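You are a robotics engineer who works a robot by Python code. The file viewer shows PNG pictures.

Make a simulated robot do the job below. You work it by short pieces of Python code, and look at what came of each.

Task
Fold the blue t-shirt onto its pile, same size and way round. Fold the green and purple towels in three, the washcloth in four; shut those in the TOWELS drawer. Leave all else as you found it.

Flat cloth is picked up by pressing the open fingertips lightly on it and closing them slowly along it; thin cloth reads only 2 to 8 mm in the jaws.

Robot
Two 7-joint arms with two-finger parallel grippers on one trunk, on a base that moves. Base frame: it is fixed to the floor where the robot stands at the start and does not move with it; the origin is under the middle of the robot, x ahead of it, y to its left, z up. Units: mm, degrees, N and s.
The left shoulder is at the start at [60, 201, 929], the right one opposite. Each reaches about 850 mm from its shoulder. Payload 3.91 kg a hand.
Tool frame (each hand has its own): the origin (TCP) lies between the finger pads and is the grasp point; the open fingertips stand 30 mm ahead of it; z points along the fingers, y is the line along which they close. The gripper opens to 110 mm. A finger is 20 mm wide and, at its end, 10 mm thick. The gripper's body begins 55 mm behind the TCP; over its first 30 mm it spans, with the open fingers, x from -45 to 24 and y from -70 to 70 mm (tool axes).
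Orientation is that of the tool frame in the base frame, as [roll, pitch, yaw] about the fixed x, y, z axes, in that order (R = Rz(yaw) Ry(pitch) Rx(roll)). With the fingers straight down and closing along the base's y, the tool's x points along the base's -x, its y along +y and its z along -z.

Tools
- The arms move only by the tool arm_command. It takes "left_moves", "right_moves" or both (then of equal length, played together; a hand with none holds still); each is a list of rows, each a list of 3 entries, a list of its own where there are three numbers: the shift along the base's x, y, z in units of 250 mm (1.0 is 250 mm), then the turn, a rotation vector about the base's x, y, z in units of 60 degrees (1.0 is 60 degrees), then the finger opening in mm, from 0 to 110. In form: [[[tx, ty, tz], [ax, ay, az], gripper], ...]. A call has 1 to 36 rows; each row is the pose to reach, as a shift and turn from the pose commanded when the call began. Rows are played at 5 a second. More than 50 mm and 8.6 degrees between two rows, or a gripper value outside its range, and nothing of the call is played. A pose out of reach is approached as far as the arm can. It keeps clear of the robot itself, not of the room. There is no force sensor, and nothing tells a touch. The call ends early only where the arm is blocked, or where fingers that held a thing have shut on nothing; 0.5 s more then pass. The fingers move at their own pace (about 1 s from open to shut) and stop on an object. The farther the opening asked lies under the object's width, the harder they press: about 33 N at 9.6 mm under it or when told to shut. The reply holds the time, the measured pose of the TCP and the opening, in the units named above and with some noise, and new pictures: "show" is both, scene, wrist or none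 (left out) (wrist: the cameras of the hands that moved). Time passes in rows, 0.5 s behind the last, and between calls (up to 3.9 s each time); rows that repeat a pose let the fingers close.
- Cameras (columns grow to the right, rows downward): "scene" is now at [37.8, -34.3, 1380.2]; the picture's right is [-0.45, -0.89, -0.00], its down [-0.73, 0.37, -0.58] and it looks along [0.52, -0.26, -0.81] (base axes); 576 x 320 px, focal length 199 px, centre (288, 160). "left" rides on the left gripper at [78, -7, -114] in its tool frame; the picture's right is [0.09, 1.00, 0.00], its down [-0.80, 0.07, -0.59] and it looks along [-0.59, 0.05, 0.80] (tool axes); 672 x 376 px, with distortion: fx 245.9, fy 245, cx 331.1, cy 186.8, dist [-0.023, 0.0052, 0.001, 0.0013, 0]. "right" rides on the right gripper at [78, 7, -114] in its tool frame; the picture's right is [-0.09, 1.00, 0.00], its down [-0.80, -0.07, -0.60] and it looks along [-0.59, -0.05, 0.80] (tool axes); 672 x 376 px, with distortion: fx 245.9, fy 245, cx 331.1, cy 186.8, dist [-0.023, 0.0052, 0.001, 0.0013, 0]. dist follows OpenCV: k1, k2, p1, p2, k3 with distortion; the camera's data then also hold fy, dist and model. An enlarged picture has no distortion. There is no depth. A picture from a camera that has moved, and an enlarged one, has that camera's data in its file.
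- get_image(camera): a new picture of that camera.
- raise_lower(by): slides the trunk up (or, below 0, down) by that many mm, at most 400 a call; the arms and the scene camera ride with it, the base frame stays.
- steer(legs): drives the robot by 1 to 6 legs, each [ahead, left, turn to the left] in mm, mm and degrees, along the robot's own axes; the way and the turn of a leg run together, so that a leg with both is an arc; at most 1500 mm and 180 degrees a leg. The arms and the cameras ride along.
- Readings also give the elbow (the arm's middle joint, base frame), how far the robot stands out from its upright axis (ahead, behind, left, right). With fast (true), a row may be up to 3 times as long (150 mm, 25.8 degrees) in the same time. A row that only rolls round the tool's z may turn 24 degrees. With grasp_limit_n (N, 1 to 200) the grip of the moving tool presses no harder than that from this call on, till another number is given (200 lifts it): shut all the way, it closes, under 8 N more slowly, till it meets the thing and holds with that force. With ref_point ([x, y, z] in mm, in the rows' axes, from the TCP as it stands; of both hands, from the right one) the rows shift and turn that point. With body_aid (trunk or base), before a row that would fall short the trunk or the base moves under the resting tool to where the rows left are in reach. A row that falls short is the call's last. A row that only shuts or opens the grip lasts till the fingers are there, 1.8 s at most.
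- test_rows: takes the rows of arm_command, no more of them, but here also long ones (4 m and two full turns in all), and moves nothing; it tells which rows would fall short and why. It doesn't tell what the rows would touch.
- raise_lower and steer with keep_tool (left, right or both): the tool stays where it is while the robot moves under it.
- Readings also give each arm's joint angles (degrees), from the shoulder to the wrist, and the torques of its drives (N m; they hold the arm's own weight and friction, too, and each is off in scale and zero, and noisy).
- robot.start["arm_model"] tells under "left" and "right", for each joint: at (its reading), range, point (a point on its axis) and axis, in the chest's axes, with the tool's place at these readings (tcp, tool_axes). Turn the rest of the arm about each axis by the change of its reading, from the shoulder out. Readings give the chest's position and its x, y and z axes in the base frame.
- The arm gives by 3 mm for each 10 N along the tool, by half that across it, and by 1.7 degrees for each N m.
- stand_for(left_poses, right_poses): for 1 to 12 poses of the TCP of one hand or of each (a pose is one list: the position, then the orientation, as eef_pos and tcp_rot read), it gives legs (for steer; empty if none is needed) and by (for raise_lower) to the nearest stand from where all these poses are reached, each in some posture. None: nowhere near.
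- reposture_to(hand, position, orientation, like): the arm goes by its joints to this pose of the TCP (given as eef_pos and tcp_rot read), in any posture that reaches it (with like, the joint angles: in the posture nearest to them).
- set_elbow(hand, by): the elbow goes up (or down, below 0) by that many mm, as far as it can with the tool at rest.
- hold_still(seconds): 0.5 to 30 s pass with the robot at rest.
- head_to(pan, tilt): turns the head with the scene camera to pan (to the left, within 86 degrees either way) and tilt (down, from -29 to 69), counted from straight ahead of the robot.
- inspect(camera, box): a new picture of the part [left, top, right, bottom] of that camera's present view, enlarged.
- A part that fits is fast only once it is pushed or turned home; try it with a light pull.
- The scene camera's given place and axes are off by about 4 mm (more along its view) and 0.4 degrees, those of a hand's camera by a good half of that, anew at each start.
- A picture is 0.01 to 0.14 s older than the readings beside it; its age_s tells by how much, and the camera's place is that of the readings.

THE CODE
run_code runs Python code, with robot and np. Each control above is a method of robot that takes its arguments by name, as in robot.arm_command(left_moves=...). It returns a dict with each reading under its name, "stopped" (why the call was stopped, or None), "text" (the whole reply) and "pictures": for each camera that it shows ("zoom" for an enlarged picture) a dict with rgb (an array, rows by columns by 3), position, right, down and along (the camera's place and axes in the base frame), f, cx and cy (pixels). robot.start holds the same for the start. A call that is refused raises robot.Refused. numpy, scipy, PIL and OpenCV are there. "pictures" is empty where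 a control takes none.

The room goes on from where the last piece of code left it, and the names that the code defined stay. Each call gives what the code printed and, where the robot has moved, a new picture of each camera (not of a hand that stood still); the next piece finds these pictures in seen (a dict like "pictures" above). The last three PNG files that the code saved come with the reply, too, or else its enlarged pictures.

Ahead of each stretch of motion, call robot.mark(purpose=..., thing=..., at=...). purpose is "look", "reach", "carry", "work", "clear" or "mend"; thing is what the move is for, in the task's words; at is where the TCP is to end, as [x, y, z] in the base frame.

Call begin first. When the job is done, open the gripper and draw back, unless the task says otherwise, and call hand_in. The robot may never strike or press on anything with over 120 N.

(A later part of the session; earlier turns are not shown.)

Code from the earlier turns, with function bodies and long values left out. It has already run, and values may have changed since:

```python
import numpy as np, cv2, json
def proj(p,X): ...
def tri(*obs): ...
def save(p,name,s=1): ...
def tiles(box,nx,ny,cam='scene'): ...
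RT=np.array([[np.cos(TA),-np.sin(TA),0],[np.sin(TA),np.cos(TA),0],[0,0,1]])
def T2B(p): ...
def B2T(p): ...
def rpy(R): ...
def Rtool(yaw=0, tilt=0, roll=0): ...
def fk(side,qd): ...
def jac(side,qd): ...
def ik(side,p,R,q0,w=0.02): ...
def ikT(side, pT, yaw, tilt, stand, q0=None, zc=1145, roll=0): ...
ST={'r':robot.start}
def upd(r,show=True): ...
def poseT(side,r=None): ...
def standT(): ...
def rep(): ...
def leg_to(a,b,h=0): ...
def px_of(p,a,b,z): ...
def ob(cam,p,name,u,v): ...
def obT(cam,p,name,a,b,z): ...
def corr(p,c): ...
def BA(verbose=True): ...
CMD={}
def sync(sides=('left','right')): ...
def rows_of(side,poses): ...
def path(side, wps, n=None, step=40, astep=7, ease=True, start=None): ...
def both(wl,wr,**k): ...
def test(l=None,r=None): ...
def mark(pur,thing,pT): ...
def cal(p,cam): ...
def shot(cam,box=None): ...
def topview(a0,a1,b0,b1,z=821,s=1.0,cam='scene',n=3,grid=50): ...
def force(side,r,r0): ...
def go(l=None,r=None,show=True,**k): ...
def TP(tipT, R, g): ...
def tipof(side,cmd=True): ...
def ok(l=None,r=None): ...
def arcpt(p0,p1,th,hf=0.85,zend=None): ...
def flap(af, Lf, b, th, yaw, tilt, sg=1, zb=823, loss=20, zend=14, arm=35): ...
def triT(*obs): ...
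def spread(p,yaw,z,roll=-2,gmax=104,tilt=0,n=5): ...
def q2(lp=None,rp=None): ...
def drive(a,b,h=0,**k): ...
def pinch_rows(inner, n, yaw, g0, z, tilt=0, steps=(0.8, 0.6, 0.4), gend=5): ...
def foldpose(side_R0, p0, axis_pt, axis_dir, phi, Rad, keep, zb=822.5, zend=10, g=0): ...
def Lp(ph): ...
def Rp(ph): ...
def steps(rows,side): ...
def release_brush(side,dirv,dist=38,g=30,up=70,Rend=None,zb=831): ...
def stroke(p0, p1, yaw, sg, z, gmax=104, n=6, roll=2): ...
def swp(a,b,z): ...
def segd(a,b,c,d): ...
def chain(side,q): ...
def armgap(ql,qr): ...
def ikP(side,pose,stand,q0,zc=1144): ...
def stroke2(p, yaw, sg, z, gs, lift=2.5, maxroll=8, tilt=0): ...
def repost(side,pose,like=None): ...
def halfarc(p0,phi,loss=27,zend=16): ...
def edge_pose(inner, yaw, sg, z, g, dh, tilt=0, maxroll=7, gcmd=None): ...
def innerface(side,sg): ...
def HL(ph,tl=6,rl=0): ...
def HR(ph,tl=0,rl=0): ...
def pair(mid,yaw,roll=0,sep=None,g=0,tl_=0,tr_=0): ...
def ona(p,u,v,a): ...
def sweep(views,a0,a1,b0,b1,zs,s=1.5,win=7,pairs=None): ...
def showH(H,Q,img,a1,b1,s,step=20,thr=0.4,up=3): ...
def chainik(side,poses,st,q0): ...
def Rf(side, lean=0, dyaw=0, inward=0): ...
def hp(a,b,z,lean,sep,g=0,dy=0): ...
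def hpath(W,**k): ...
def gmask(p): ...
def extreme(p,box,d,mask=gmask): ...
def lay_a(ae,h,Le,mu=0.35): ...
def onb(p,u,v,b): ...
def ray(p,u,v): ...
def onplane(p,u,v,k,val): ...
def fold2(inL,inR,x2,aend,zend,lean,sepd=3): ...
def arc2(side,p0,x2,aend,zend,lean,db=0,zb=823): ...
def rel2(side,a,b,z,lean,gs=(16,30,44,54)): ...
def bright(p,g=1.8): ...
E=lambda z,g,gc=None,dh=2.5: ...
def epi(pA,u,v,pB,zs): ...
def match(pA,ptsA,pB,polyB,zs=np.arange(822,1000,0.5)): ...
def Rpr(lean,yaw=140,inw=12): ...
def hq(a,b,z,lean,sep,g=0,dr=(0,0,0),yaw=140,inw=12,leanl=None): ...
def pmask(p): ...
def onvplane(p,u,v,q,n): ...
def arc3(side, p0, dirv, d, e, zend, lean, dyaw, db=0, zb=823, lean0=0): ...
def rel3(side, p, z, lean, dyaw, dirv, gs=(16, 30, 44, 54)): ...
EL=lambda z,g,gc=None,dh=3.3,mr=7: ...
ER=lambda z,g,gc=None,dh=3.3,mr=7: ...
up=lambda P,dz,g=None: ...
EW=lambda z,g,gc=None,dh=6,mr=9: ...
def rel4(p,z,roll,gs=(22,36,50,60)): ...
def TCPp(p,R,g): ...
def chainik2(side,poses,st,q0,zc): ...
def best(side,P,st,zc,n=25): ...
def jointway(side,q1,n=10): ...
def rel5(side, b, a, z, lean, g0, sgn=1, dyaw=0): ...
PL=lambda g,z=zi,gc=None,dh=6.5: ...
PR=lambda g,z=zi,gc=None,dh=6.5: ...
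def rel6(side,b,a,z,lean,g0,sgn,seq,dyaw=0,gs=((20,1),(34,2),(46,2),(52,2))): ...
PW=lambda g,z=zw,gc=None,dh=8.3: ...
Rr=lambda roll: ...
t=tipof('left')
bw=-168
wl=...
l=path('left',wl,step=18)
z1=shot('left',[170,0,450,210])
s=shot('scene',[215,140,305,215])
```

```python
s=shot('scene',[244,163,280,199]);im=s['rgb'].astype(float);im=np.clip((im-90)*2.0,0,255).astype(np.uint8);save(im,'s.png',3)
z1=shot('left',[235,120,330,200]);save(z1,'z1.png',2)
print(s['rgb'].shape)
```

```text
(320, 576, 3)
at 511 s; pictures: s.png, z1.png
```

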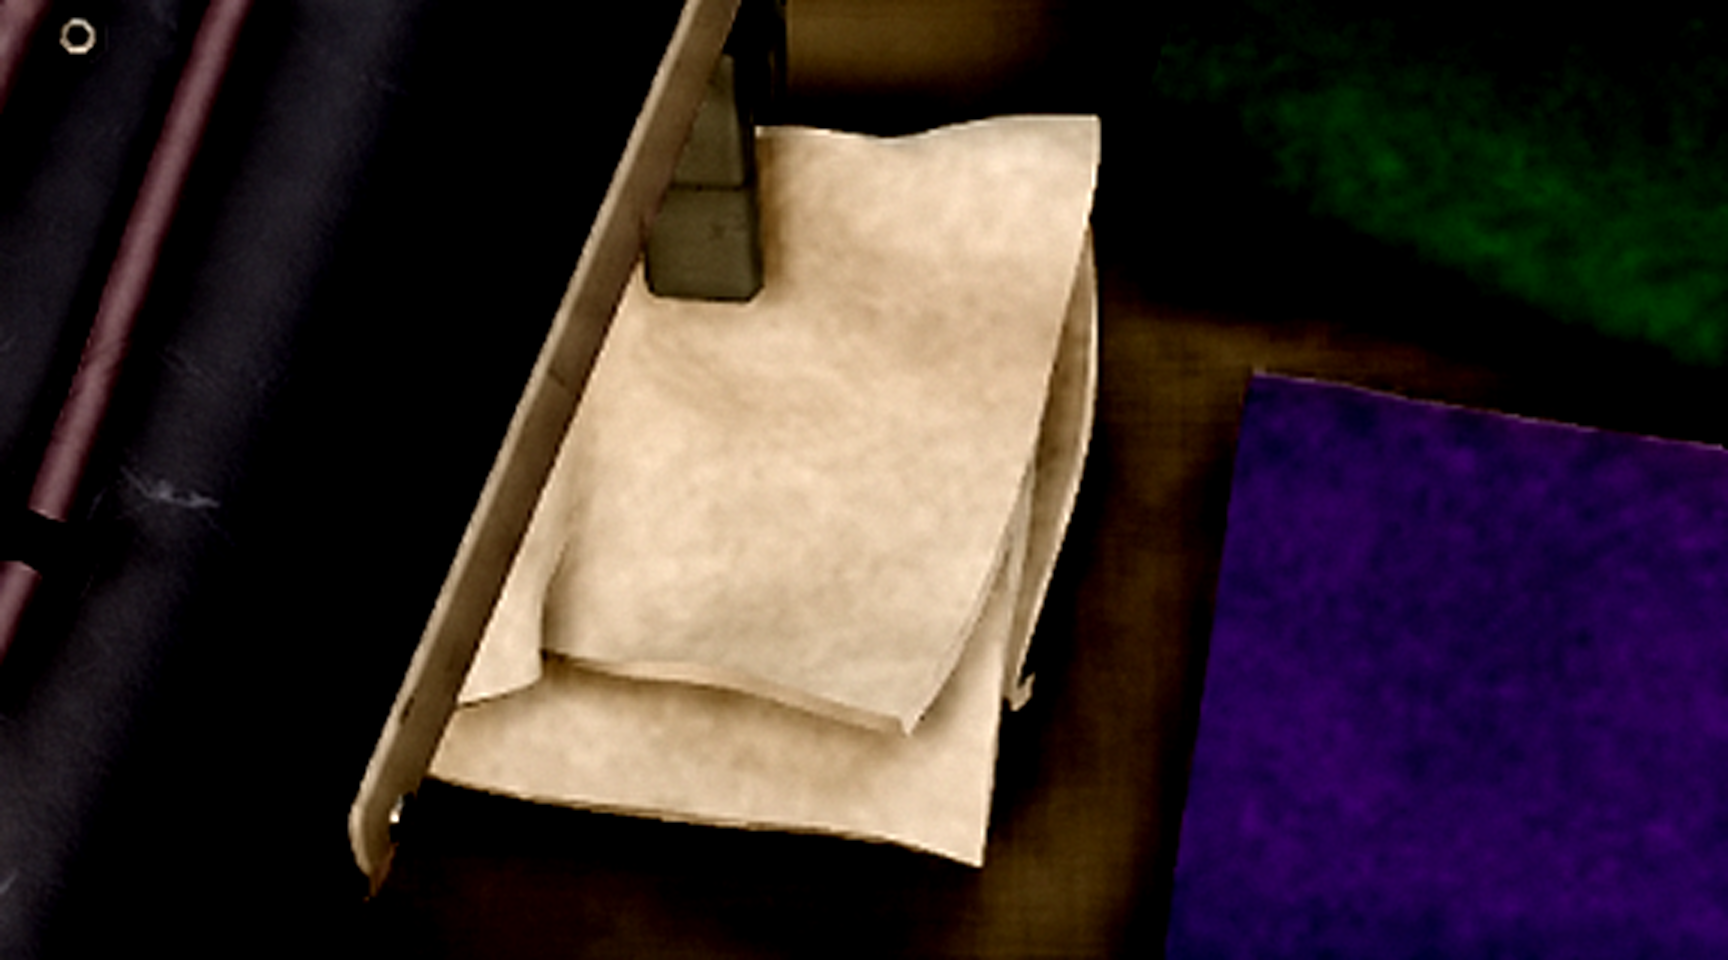

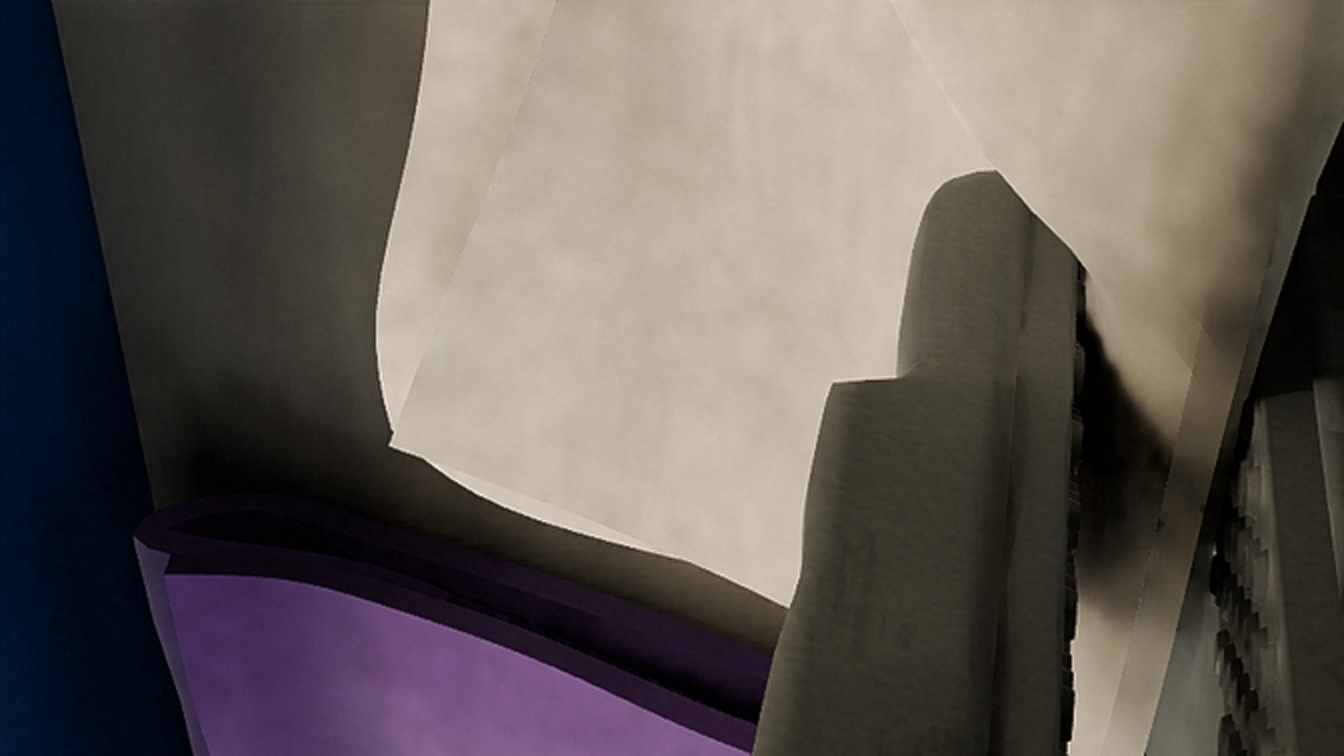

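```python
wl=[TP((-172,bw,760),Rf('left',-27),0),TP((-200,bw,796),Rf('left',-32),0),TP((-232,bw,802),Rf('left',-36),0)]
l=path('left',wl,step=18);print(len(l),ok(l))
mark('mend','washcloth',wl[-1][0])
go(l)
z1=shot('left',[170,0,450,210]);save(bright(z1,1.2),'z1.png',2)
s=shot('scene',[240,160,284,204]);save(s,'s.png',2)
```

```text
every row is in reach
7 True
t 513.4 stopped None stand [-652.6 -380.9    0.4] chest z 1143.2 travel [-588.0, 2.0]
  left [-216.  -167.9  827. ] z [-0.59 -0.   -0.81] y [ 0.81  0.   -0.59] grip 9.4 q [-18.7, 80.4, -45.4, 74.6, 24.9, 73.6, -107.2] tq [-5.2, -17.33, -1.98, -2.48, -0.36, 0.84, -0.06]
  right [-258.7 -660.7 1019.8] z [ 0.  0. -1.] y [-1.  0. -0.] grip 51.9 q [0.6, 18.6, -9.3, 115.2, -23.7, 45.3, -82.5] tq [-3.05, -8.3, 2.12, -4.3, 0.02, -0.03, 0.01]
  err [-1.6  0.1  0.7] [-2.2  0.4  1. ]
at 514 s; pictures: scene, left, z1.png, s.png
```

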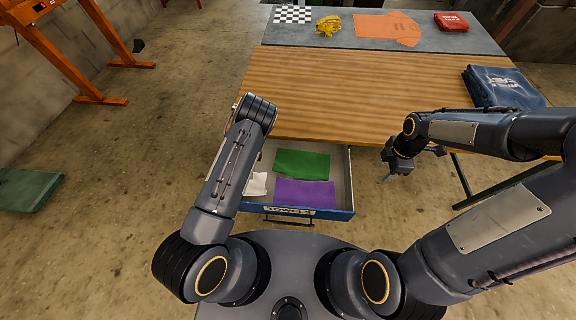

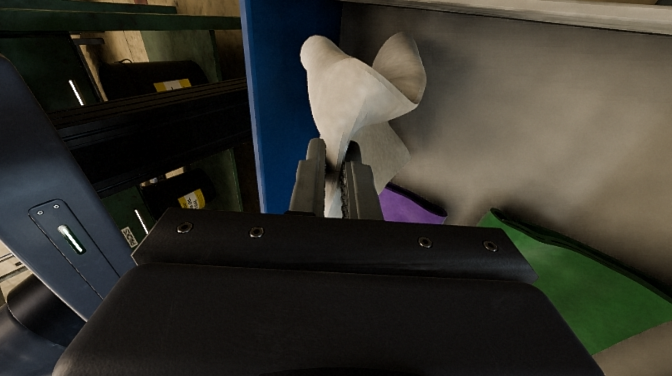

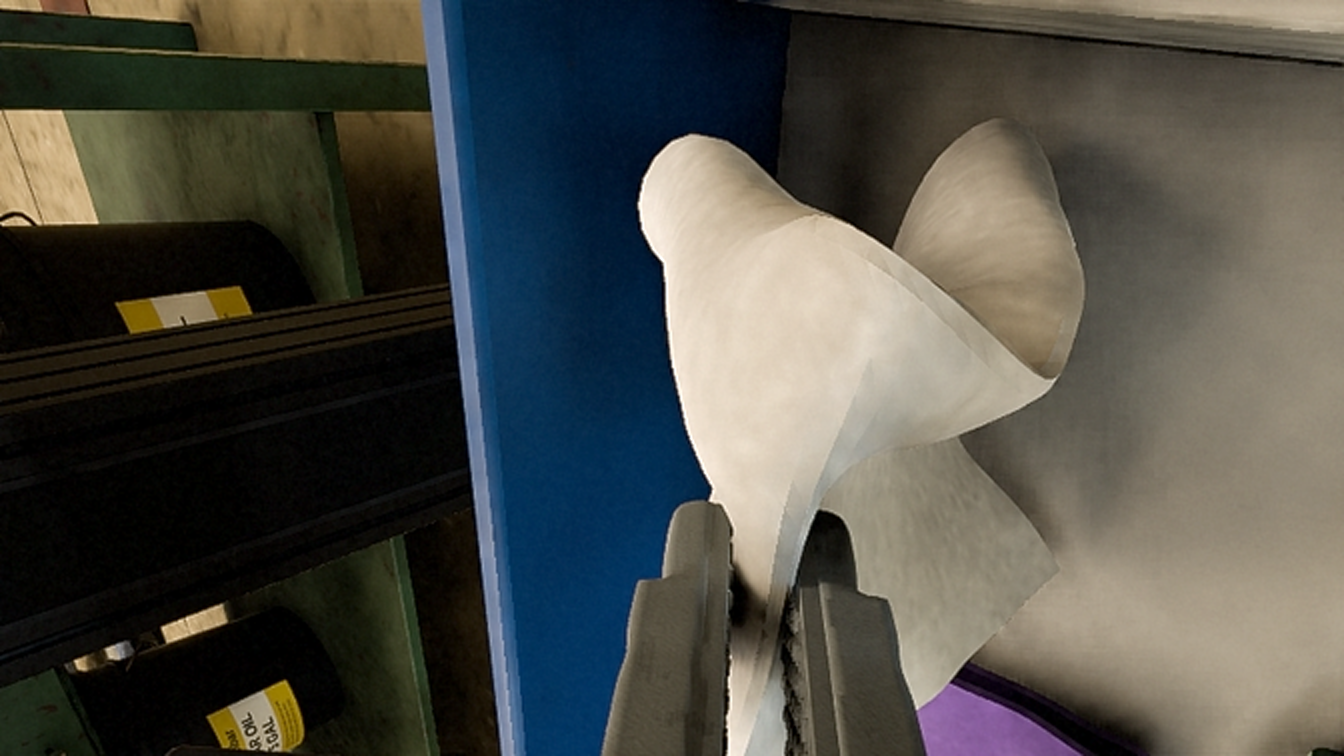

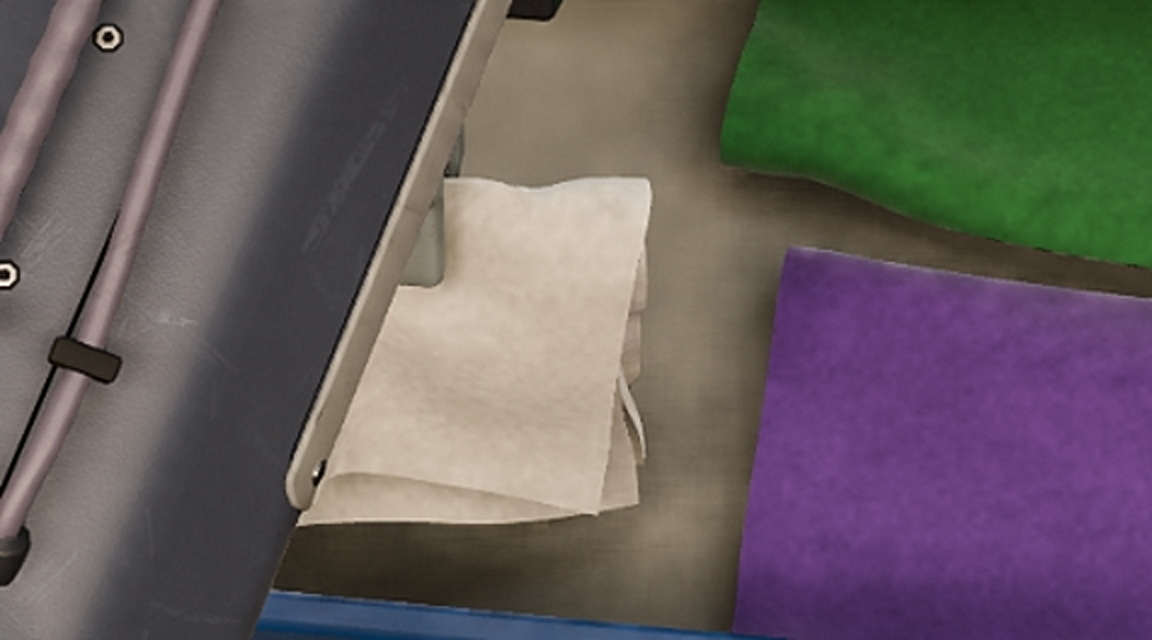

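```python
for uv in ((645,312),(638,380),(645,465),(637,505)): print(uv,triT((z1,1057,570),(s,*uv)))
for b in (-225,-235,-245): print(b,onplane(z1,1057/2,570/2,1,b).round(),[onplane(s,u/2,v/2,1,b).round() for u,v in ((638,380),(645,465),(637,505),(598,515))])
print('hem mid',[onplane(z1,960/2,440/2,2,z).round() for z in (670,685)],'left bottom',[onplane(z1,1000/2,120/2,2,z).round() for z in (670,690)])
```

```text
(645, 312) (array([-197.7, -213.6,  685.2]), [7.6, 7.6])
(638, 380) (array([-207.5, -217.2,  664.4]), [0.8, 0.8])
(645, 465) (array([-219.6, -225.4,  634.7]), [9.6, 9.6])
(637, 505) (array([-225.9, -226.6,  623.8]), [15.3, 15.3])
-225 [-210. -225.  650.] [array([-229., -225.,  713.]), array([-241., -225.,  670.]), array([-257., -225.,  673.]), array([-288., -225.,  743.])]
-235 [-214. -235.  630.] [array([-255., -235.,  772.]), array([-266., -235.,  732.]), array([-280., -235.,  734.]), array([-310., -235.,  800.])]
-245 [-218. -245.  610.] [array([-280., -245.,  830.]), array([-291., -245.,  793.]), array([-304., -245.,  796.]), array([-331., -245.,  857.])]
hem mid [array([-247., -185.,  670.]), array([-241., -180.,  685.])] left bottom [array([-257., -101.,  670.]), array([-249., -100.,  690.])]
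at 514 s; pictures: none, as the robot has not moved
```

```python
wl=[TP((-236,-182,822),Rf('left',-34),0),TP((-250,-215,828),Rf('left',-30),0),TP((-256,-236,824),Rf('left',-28),0)]
l=path('left',wl,step=18);print(len(l),ok(l))
mark('mend','washcloth',wl[-1][0])
go(l)
z1=shot('left',[220,0,480,210]);save(bright(z1,1.2),'z1.png',2)
s=shot('scene',[245,160,295,210]);save(s,'s.png',2)
```

```text
every row is in reach
5 True
t 517.5 stopped None stand [-652.6 -380.9    0.4] chest z 1143.5 travel [-588.0, 2.0]
  left [-243.2 -234.9  851.5] z [-0.47 -0.   -0.88] y [ 0.88  0.   -0.47] grip 9.4 q [-31.6, 74.4, -44.3, 89.8, 30.3, 62.1, -104.8] tq [-5.69, -16.99, -2.12, -1.93, -0.21, 0.37, -0.04]
  right [-258.8 -660.9 1019.7] z [ 0.  0. -1.] y [-1.  0. -0.] grip 51.9 q [0.6, 18.6, -9.3, 115.2, -23.7, 45.3, -82.5] tq [-3.04, -8.44, 2.08, -4.36, 0.02, -0.02, 0.01]
  err [-1.3  1.1  1. ] [-2.2  0.2  0.9]
at 518 s; pictures: scene, left, z1.png, s.png
```

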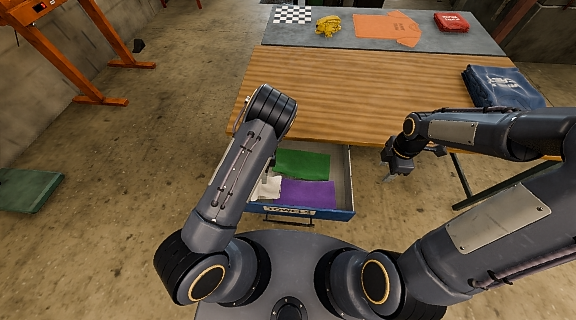

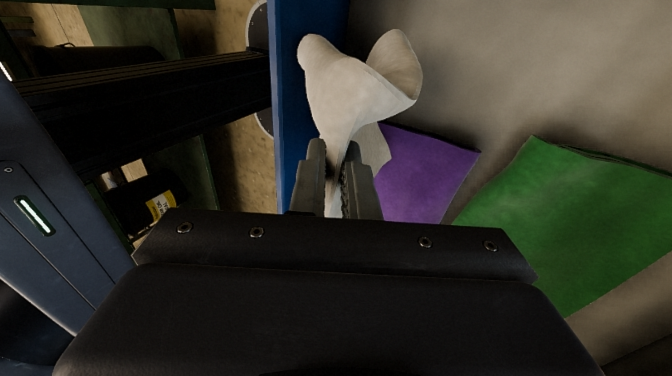

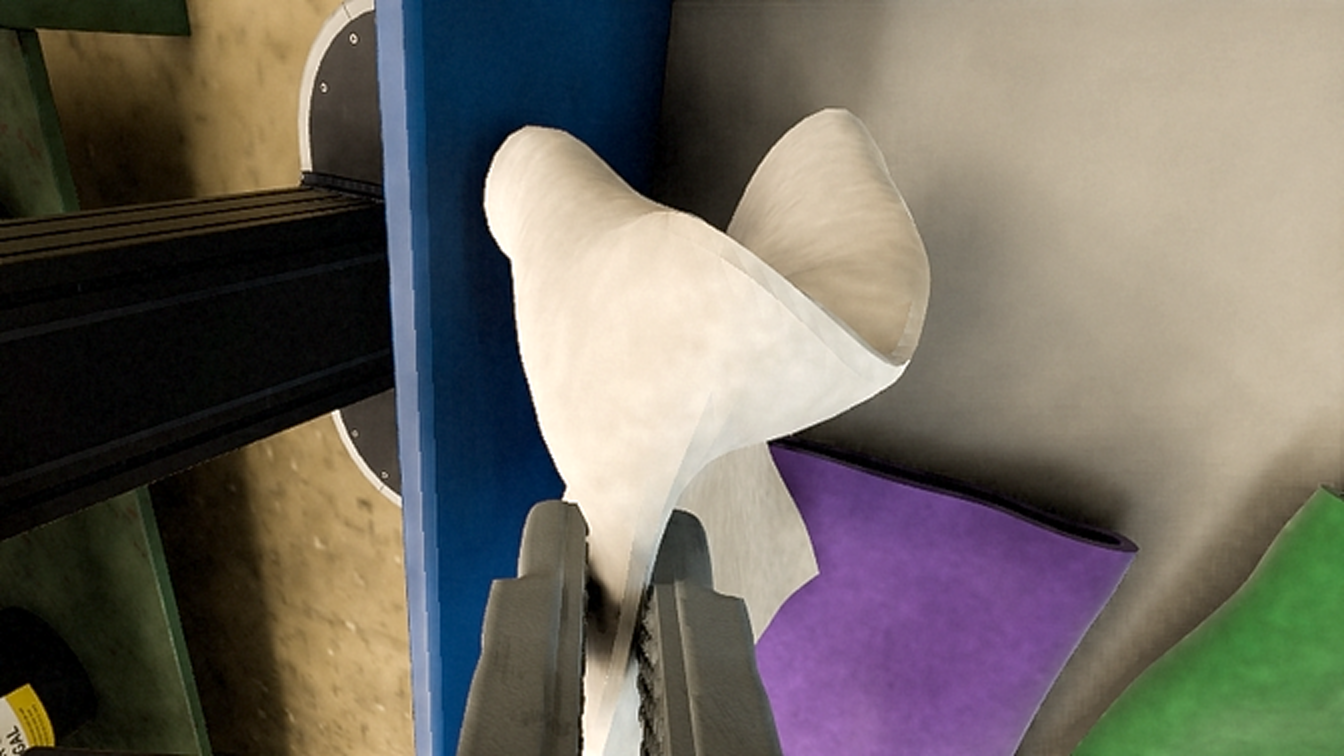

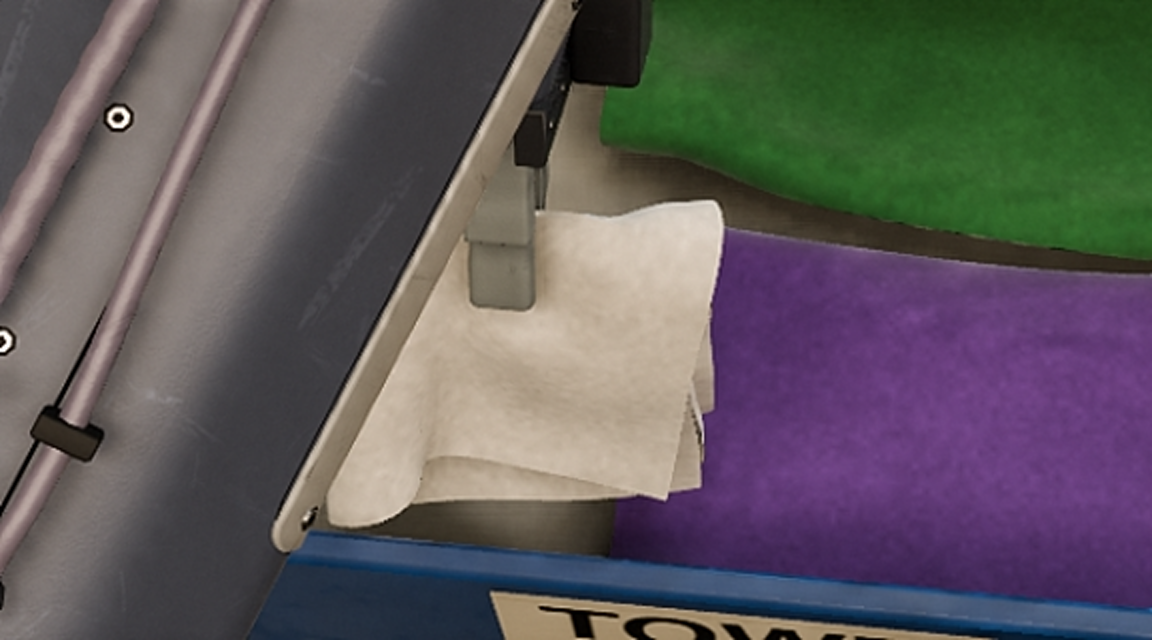

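```python
print(triT((z1,818,573),(s,713,411)),tipof('left',False))
print([onplane(z1,818/2,573/2,2,z).round() for z in (680,690,700)])
```

```text
(array([-241.8, -296.6,  689.3]), [1.7, 1.7]) [-257.37553067 -234.98643563  825.06089644]
[array([-242., -303.,  680.]), array([-241., -298.,  690.]), array([-239., -292.,  700.])]
at 518 s; pictures: none, as the robot has not moved
```

```python
R=Rf('left',-28)
l=[TP(p,R,0) for p in ((-252,-236,814),(-240,-236,808),(-225,-236,803),(-208,-235,797),(-192,-233,789))]
mark('mend','washcloth',l[-1][0])
go(l)
z1=shot('left',[200,0,460,210]);save(bright(z1,1.2),'z1.png',2)
s=shot('scene',[245,155,295,205]);save(s,'s.png',2)
```

```text
t 519.1 stopped None stand [-652.6 -380.9    0.4] chest z 1143.2 travel [-588.0, 2.0]
  left [-179.2 -232.5  815.7] z [-0.47 -0.   -0.88] y [ 0.88  0.   -0.47] grip 9.4 q [-24.2, 83.0, -44.1, 70.6, 29.9, 69.5, -101.5] tq [-6.49, -19.2, -2.02, -2.58, -0.16, 0.3, -0.09]
  right [-258.7 -660.8 1019.7] z [ 0.  0. -1.] y [-1.  0. -0.] grip 51.9 q [0.6, 18.5, -9.3, 115.2, -23.7, 45.3, -82.5] tq [-3.01, -8.81, 2.12, -4.1, 0.01, -0.02, 0.01]
  err [-1.3  0.5  0.2] [-2.1  0.3  0.9]
at 520 s; pictures: scene, left, z1.png, s.png
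```

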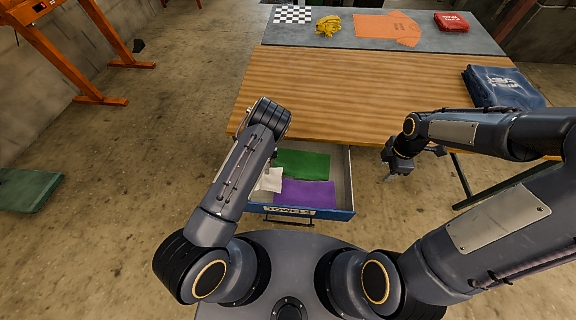

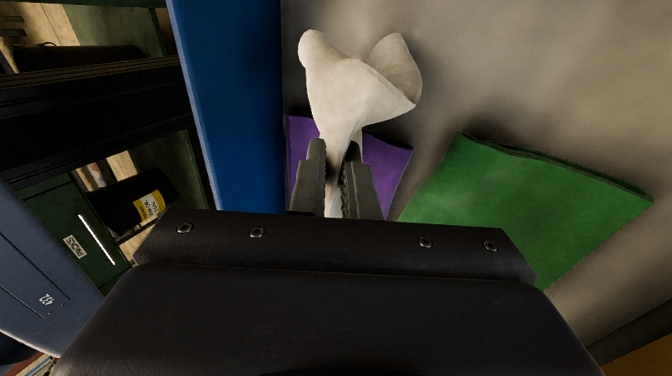

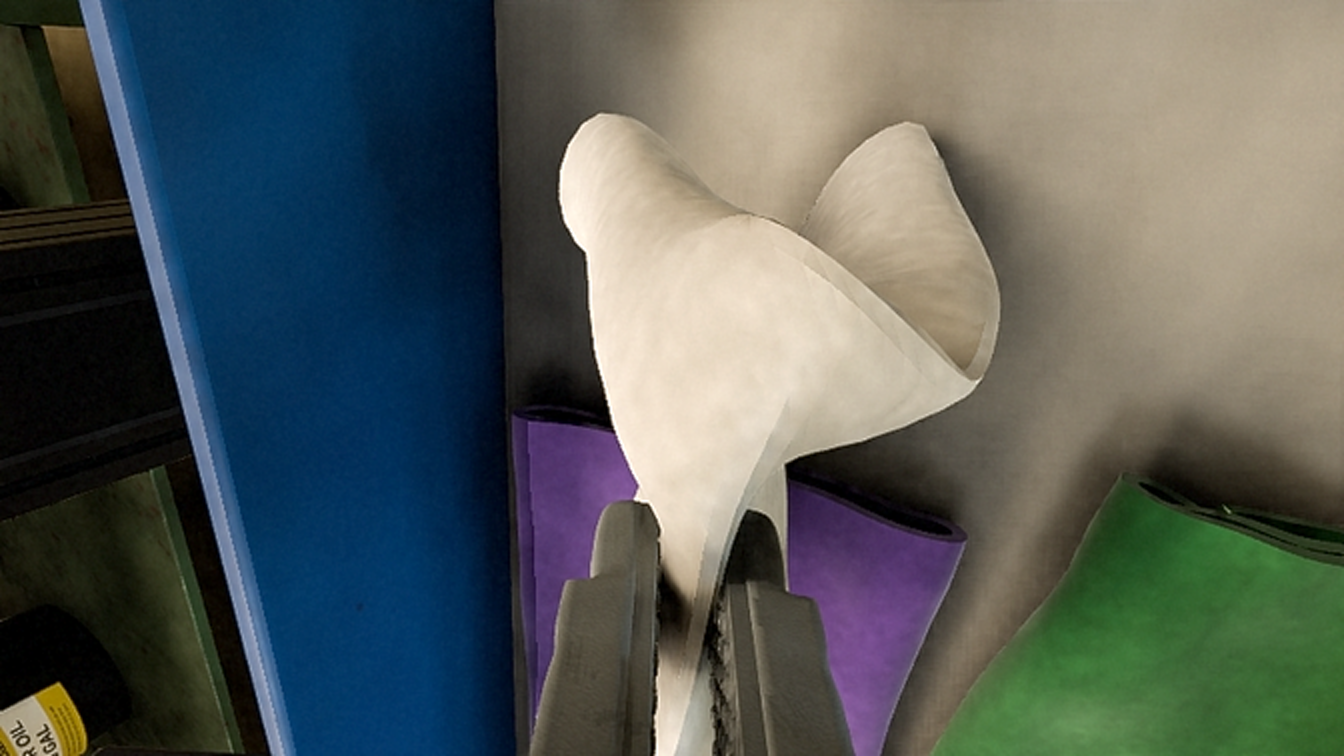

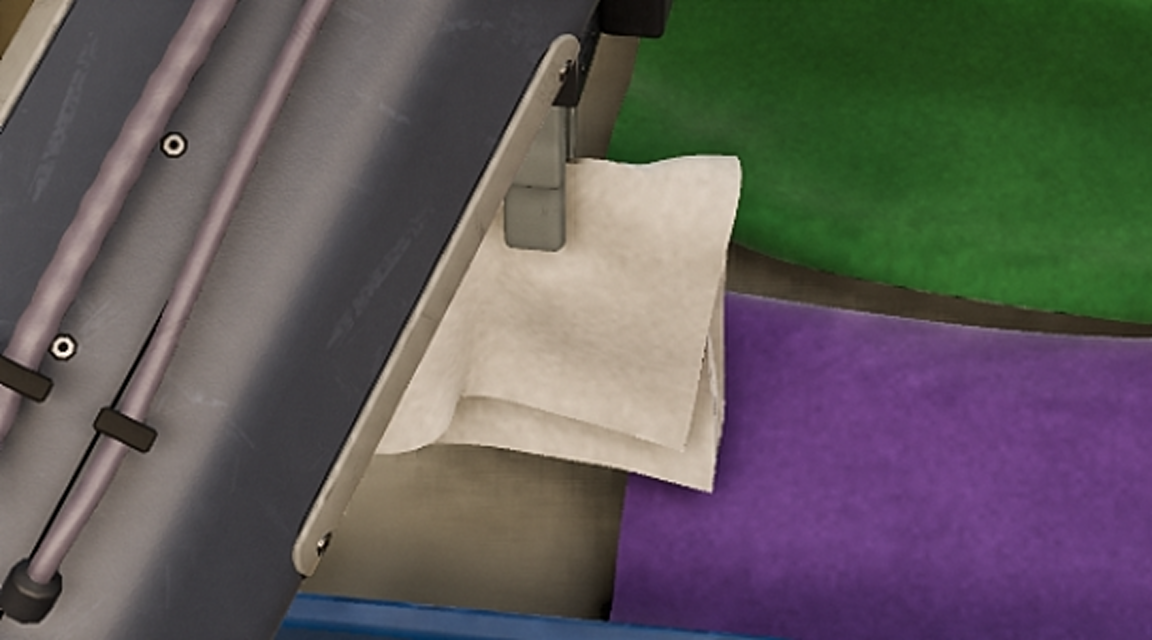

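```python
l=[TP(p,Rf('left',ln),0) for p,ln in (((-178,-226,778),-28),((-165,-210,766),-28),((-156,-190,754),-27),((-152,-173,742),-26),((-155,-168,728),-25))]
mark('carry','washcloth',l[-1][0])
go(l)
z1=shot('left',[170,0,450,210]);save(bright(z1,1.2),'z1.png',2)
s=shot('scene',[238,158,286,206]);save(s,'s.png',2)
```

```text
t 521.2 stopped None stand [-652.6 -380.9    0.4] chest z 1144.3 travel [-588.0, 2.0]
  left [-143.9 -166.6  755.9] z [-0.43 -0.   -0.9 ] y [ 0.9   0.   -0.43] grip 9.2 q [-12.0, 90.2, -45.4, 57.3, 29.7, 67.9, -105.2] tq [-6.91, -20.07, -1.75, -2.33, -0.33, 0.17, -0.1]
  right [-258.8 -660.7 1019.7] z [ 0.  0. -1.] y [-1.  0. -0.] grip 51.9 q [0.6, 18.7, -9.4, 115.3, -23.7, 45.1, -82.4] tq [-2.96, -8.12, 2.14, -4.34, 0.03, 0.05, -0.01]
  err [-1.6  1.4  0.7] [-2.3  0.4  0.9]
at 521 s; pictures: scene, left, z1.png, s.png
```

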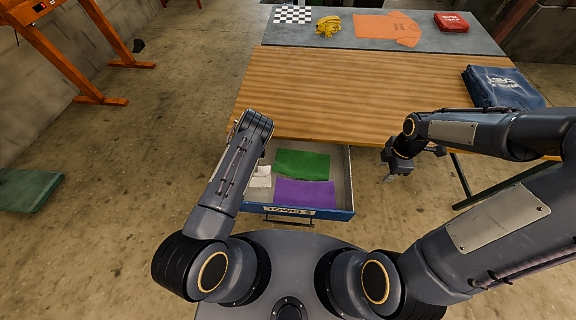

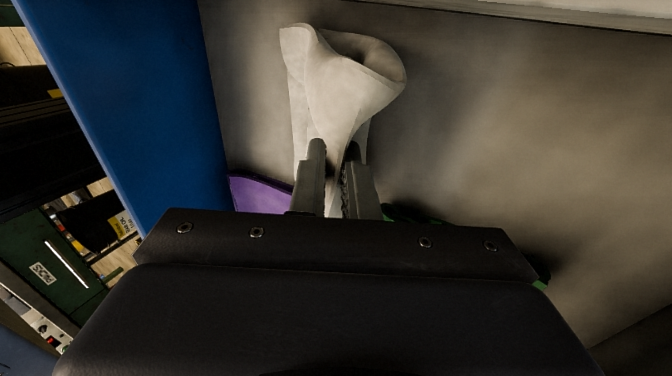

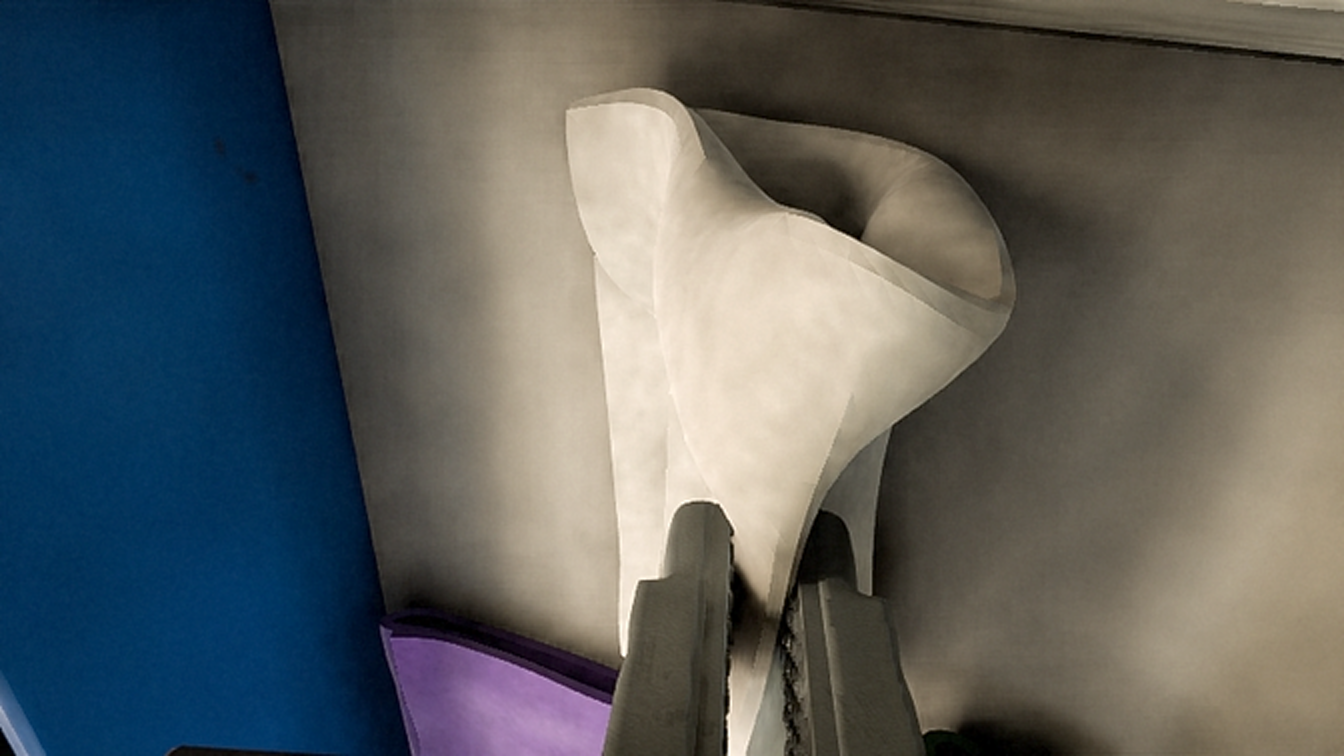

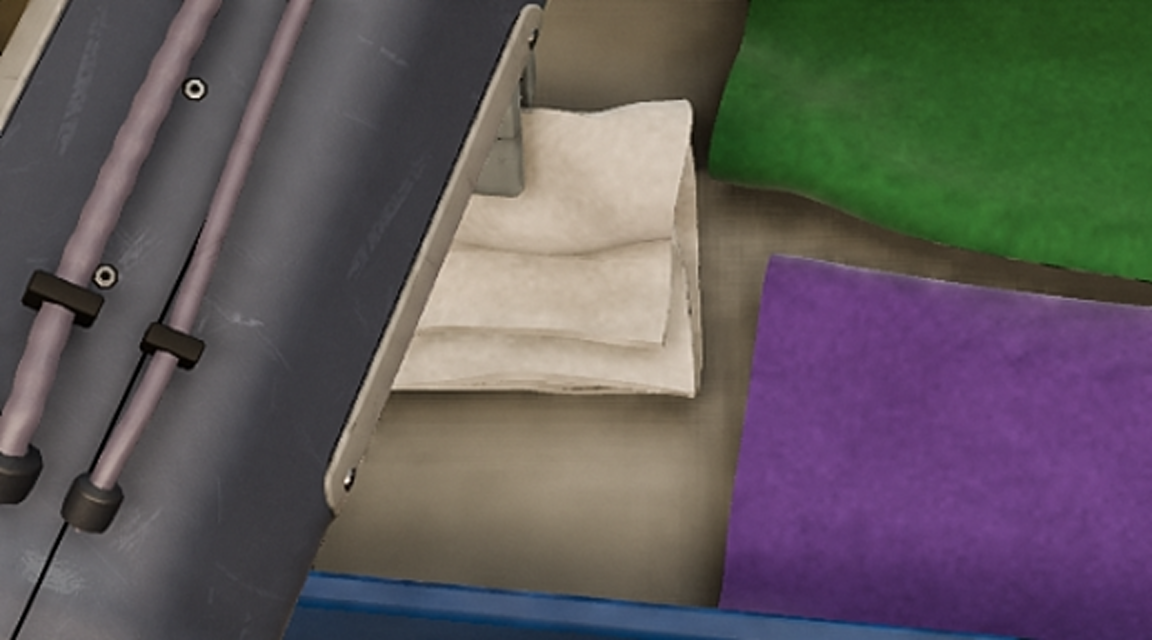

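```python
l=[TP(p,Rf('left',ln),0) for p,ln in (((-146,-167,719),-22),((-135,-166,707),-18),((-126,-165,694),-13),((-121,-165,683),-10))]
print(ok(l))
mark('carry','washcloth',l[-1][0])
go(l)
z1=shot('left',[170,0,450,210]);save(bright(z1,1.2),'z1.png',2)
s=shot('scene',[238,158,286,206]);save(s,'s.png',2)
```

```text
every row is in reach
True
t 522.4 stopped None stand [-652.6 -380.9    0.4] chest z 1144.3 travel [-588.0, 2.0]
  left [-116.7 -164.   714.6] z [-0.18 -0.01 -0.98] y [ 0.98  0.   -0.18] grip 9.4 q [-10.9, 90.6, -42.1, 61.8, 33.4, 47.5, -109.1] tq [-6.62, -17.96, -1.51, -2.06, -0.07, -0.23, -0.06]
  right [-258.8 -660.7 1019.8] z [ 0.  0. -1.] y [-1.  0. -0.] grip 51.9 q [0.6, 18.7, -9.4, 115.3, -23.7, 45.1, -82.5] tq [-3.01, -7.91, 2.05, -4.46, 0.0, -0.09, 0.02]
  err [-0.9  1.   2.1] [-2.3  0.4  1. ]
at 523 s; pictures: scene, left, z1.png, s.png
```

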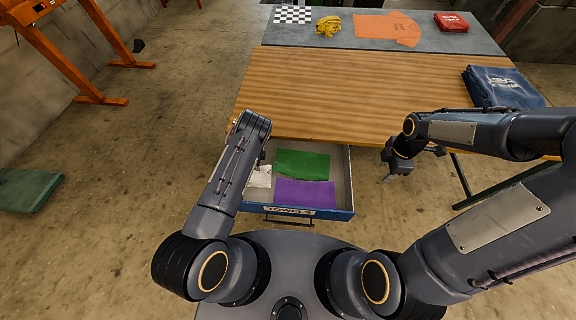

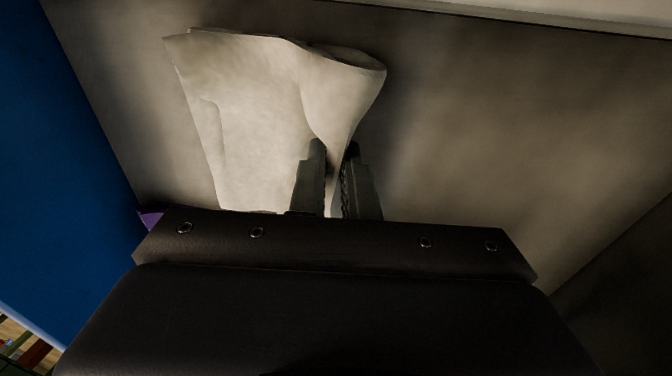

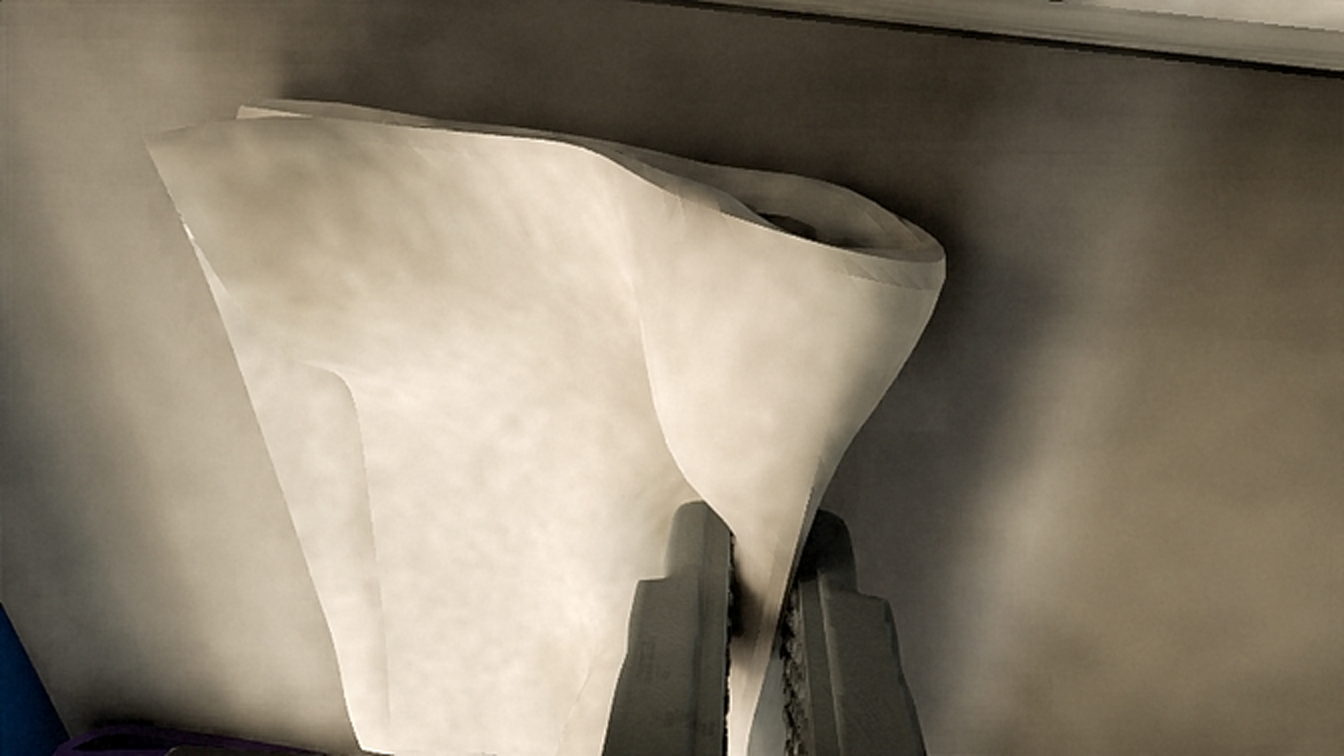

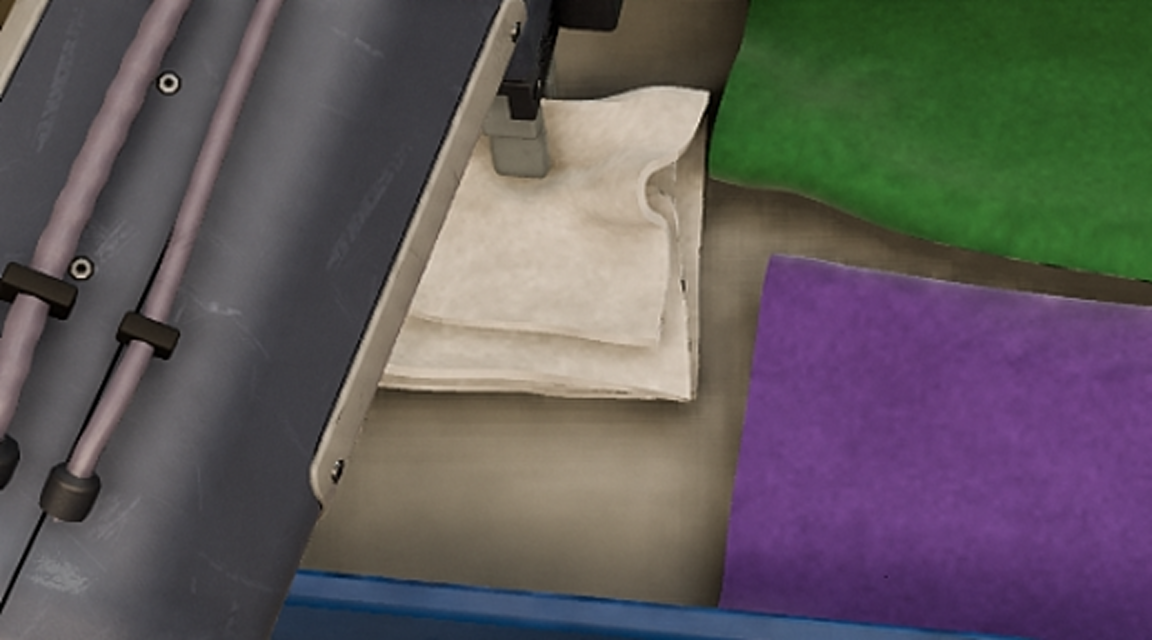

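```python
l=[TP(p,Rf('left',ln),0) for p,ln in (((-132,-165,684.5),-13),((-146,-165,684.5),-17),((-160,-166,684.5),-21),((-174,-167,684.5),-25),((-186,-168,684.5),-28))]
print(ok(l))
mark('carry','washcloth',l[-1][0])
go(l)
z1=shot('left',[150,0,430,210]);save(bright(z1,1.2),'z1.png',2)
s=shot('scene',[238,162,286,210]);save(s,'s.png',2)
```

```text
every row is in reach
True
t 524.1 stopped None stand [-652.6 -380.9    0.4] chest z 1144.5 travel [-588.0, 2.0]
  left [-173.  -167.1  711.6] z [-0.47 -0.   -0.88] y [ 0.88  0.   -0.47] grip 9.2 q [-10.0, 95.1, -44.1, 57.0, 29.9, 65.4, -105.3] tq [-6.21, -18.24, -2.36, -1.75, -0.41, 0.64, -0.06]
  right [-258.9 -660.6 1019.8] z [ 0.  0. -1.] y [-1.  0. -0.] grip 51.9 q [0.6, 18.7, -9.4, 115.3, -23.7, 45.1, -82.4] tq [-3.06, -8.27, 2.12, -4.38, 0.01, 0.0, 0.02]
  err [-1.1  0.9  0.6] [-2.3  0.5  1. ]
at 524 s; pictures: scene, left, z1.png, s.png
```

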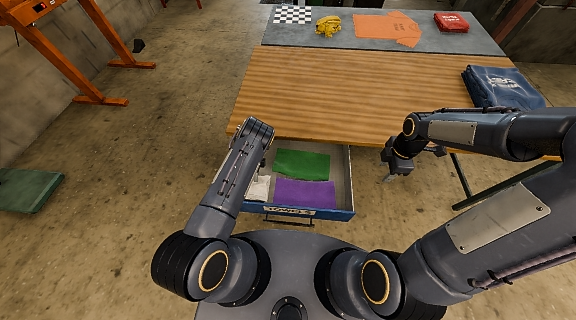

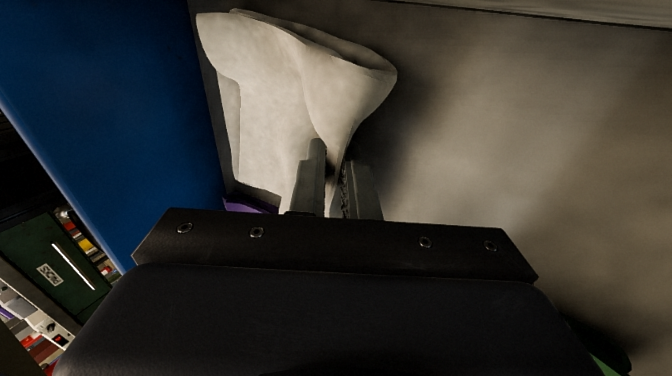

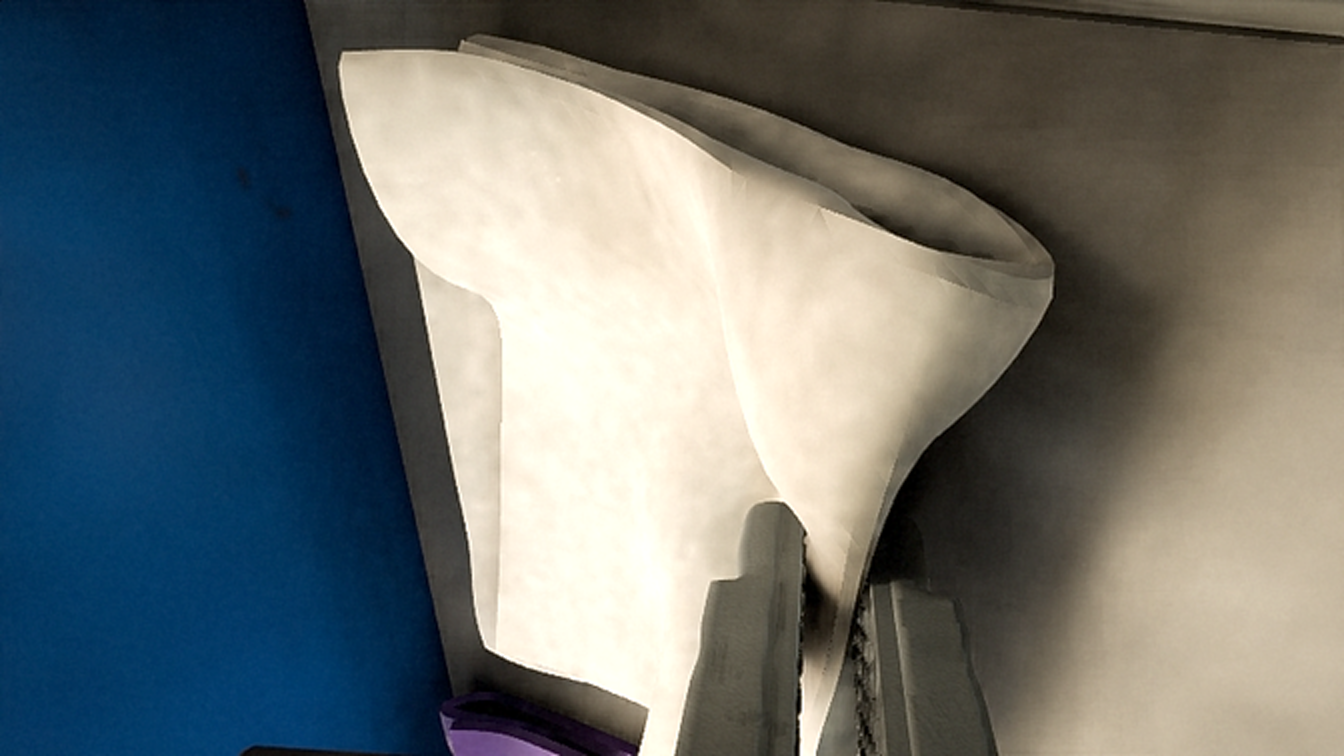

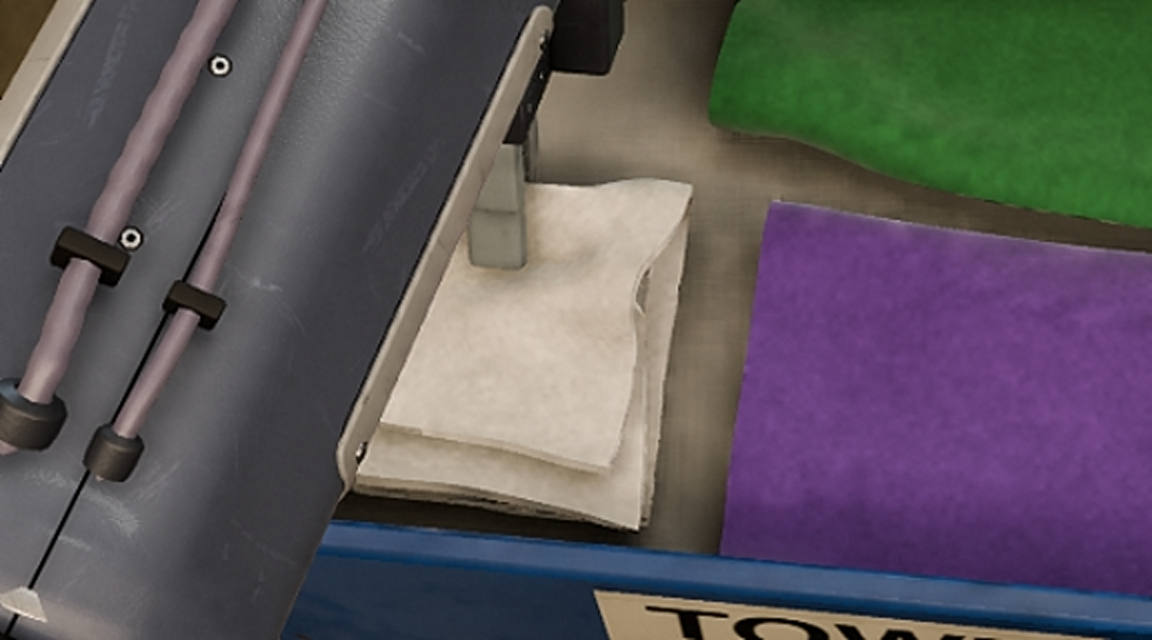

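```python
sq=((12,1,-28),(26,2,-27),(40,8,-25),(50,26,-22),(52,52,-19),(48,78,-16))
l=rel6('left',-168,-186,684.5,-28,9.3,-1,sq)
print(ok(l))
mark('clear','washcloth',l[-1][0])
go(l)
z1=shot('left',[170,0,450,210]);save(bright(z1,1.2),'z1.png',2)
s=shot('scene',[238,162,286,210]);save(s,'s.png',2)
a_=topview(-350,-100,-300,-60,z=678,s=2.4,cam='left');save(a_,'a.png',1)
```

```text
every row is in reach
True
t 526.5 stopped None stand [-652.6 -380.9    0.4] chest z 1143.9 travel [-588.0, 2.0]
  left [-151.9 -167.2  796.8] z [-0.28 -0.01 -0.96] y [ 0.96 -0.   -0.28] grip 52.1 q [-18.3, 80.1, -45.0, 74.6, 31.8, 54.6, -110.7] tq [-6.02, -18.36, -2.6, -2.55, -0.31, 0.23, -0.04]
  right [-258.7 -660.7 1019.7] z [ 0.  0. -1.] y [-1.  0. -0.] grip 51.9 q [0.6, 18.7, -9.4, 115.2, -23.7, 45.2, -82.5] tq [-3.03, -7.97, 2.24, -4.61, 0.02, 0.07, -0.01]
  err [-1.3  0.8  0.5] [-2.2  0.4  0.9]
at 526 s; pictures: scene, left, z1.png, s.png, a.png
```

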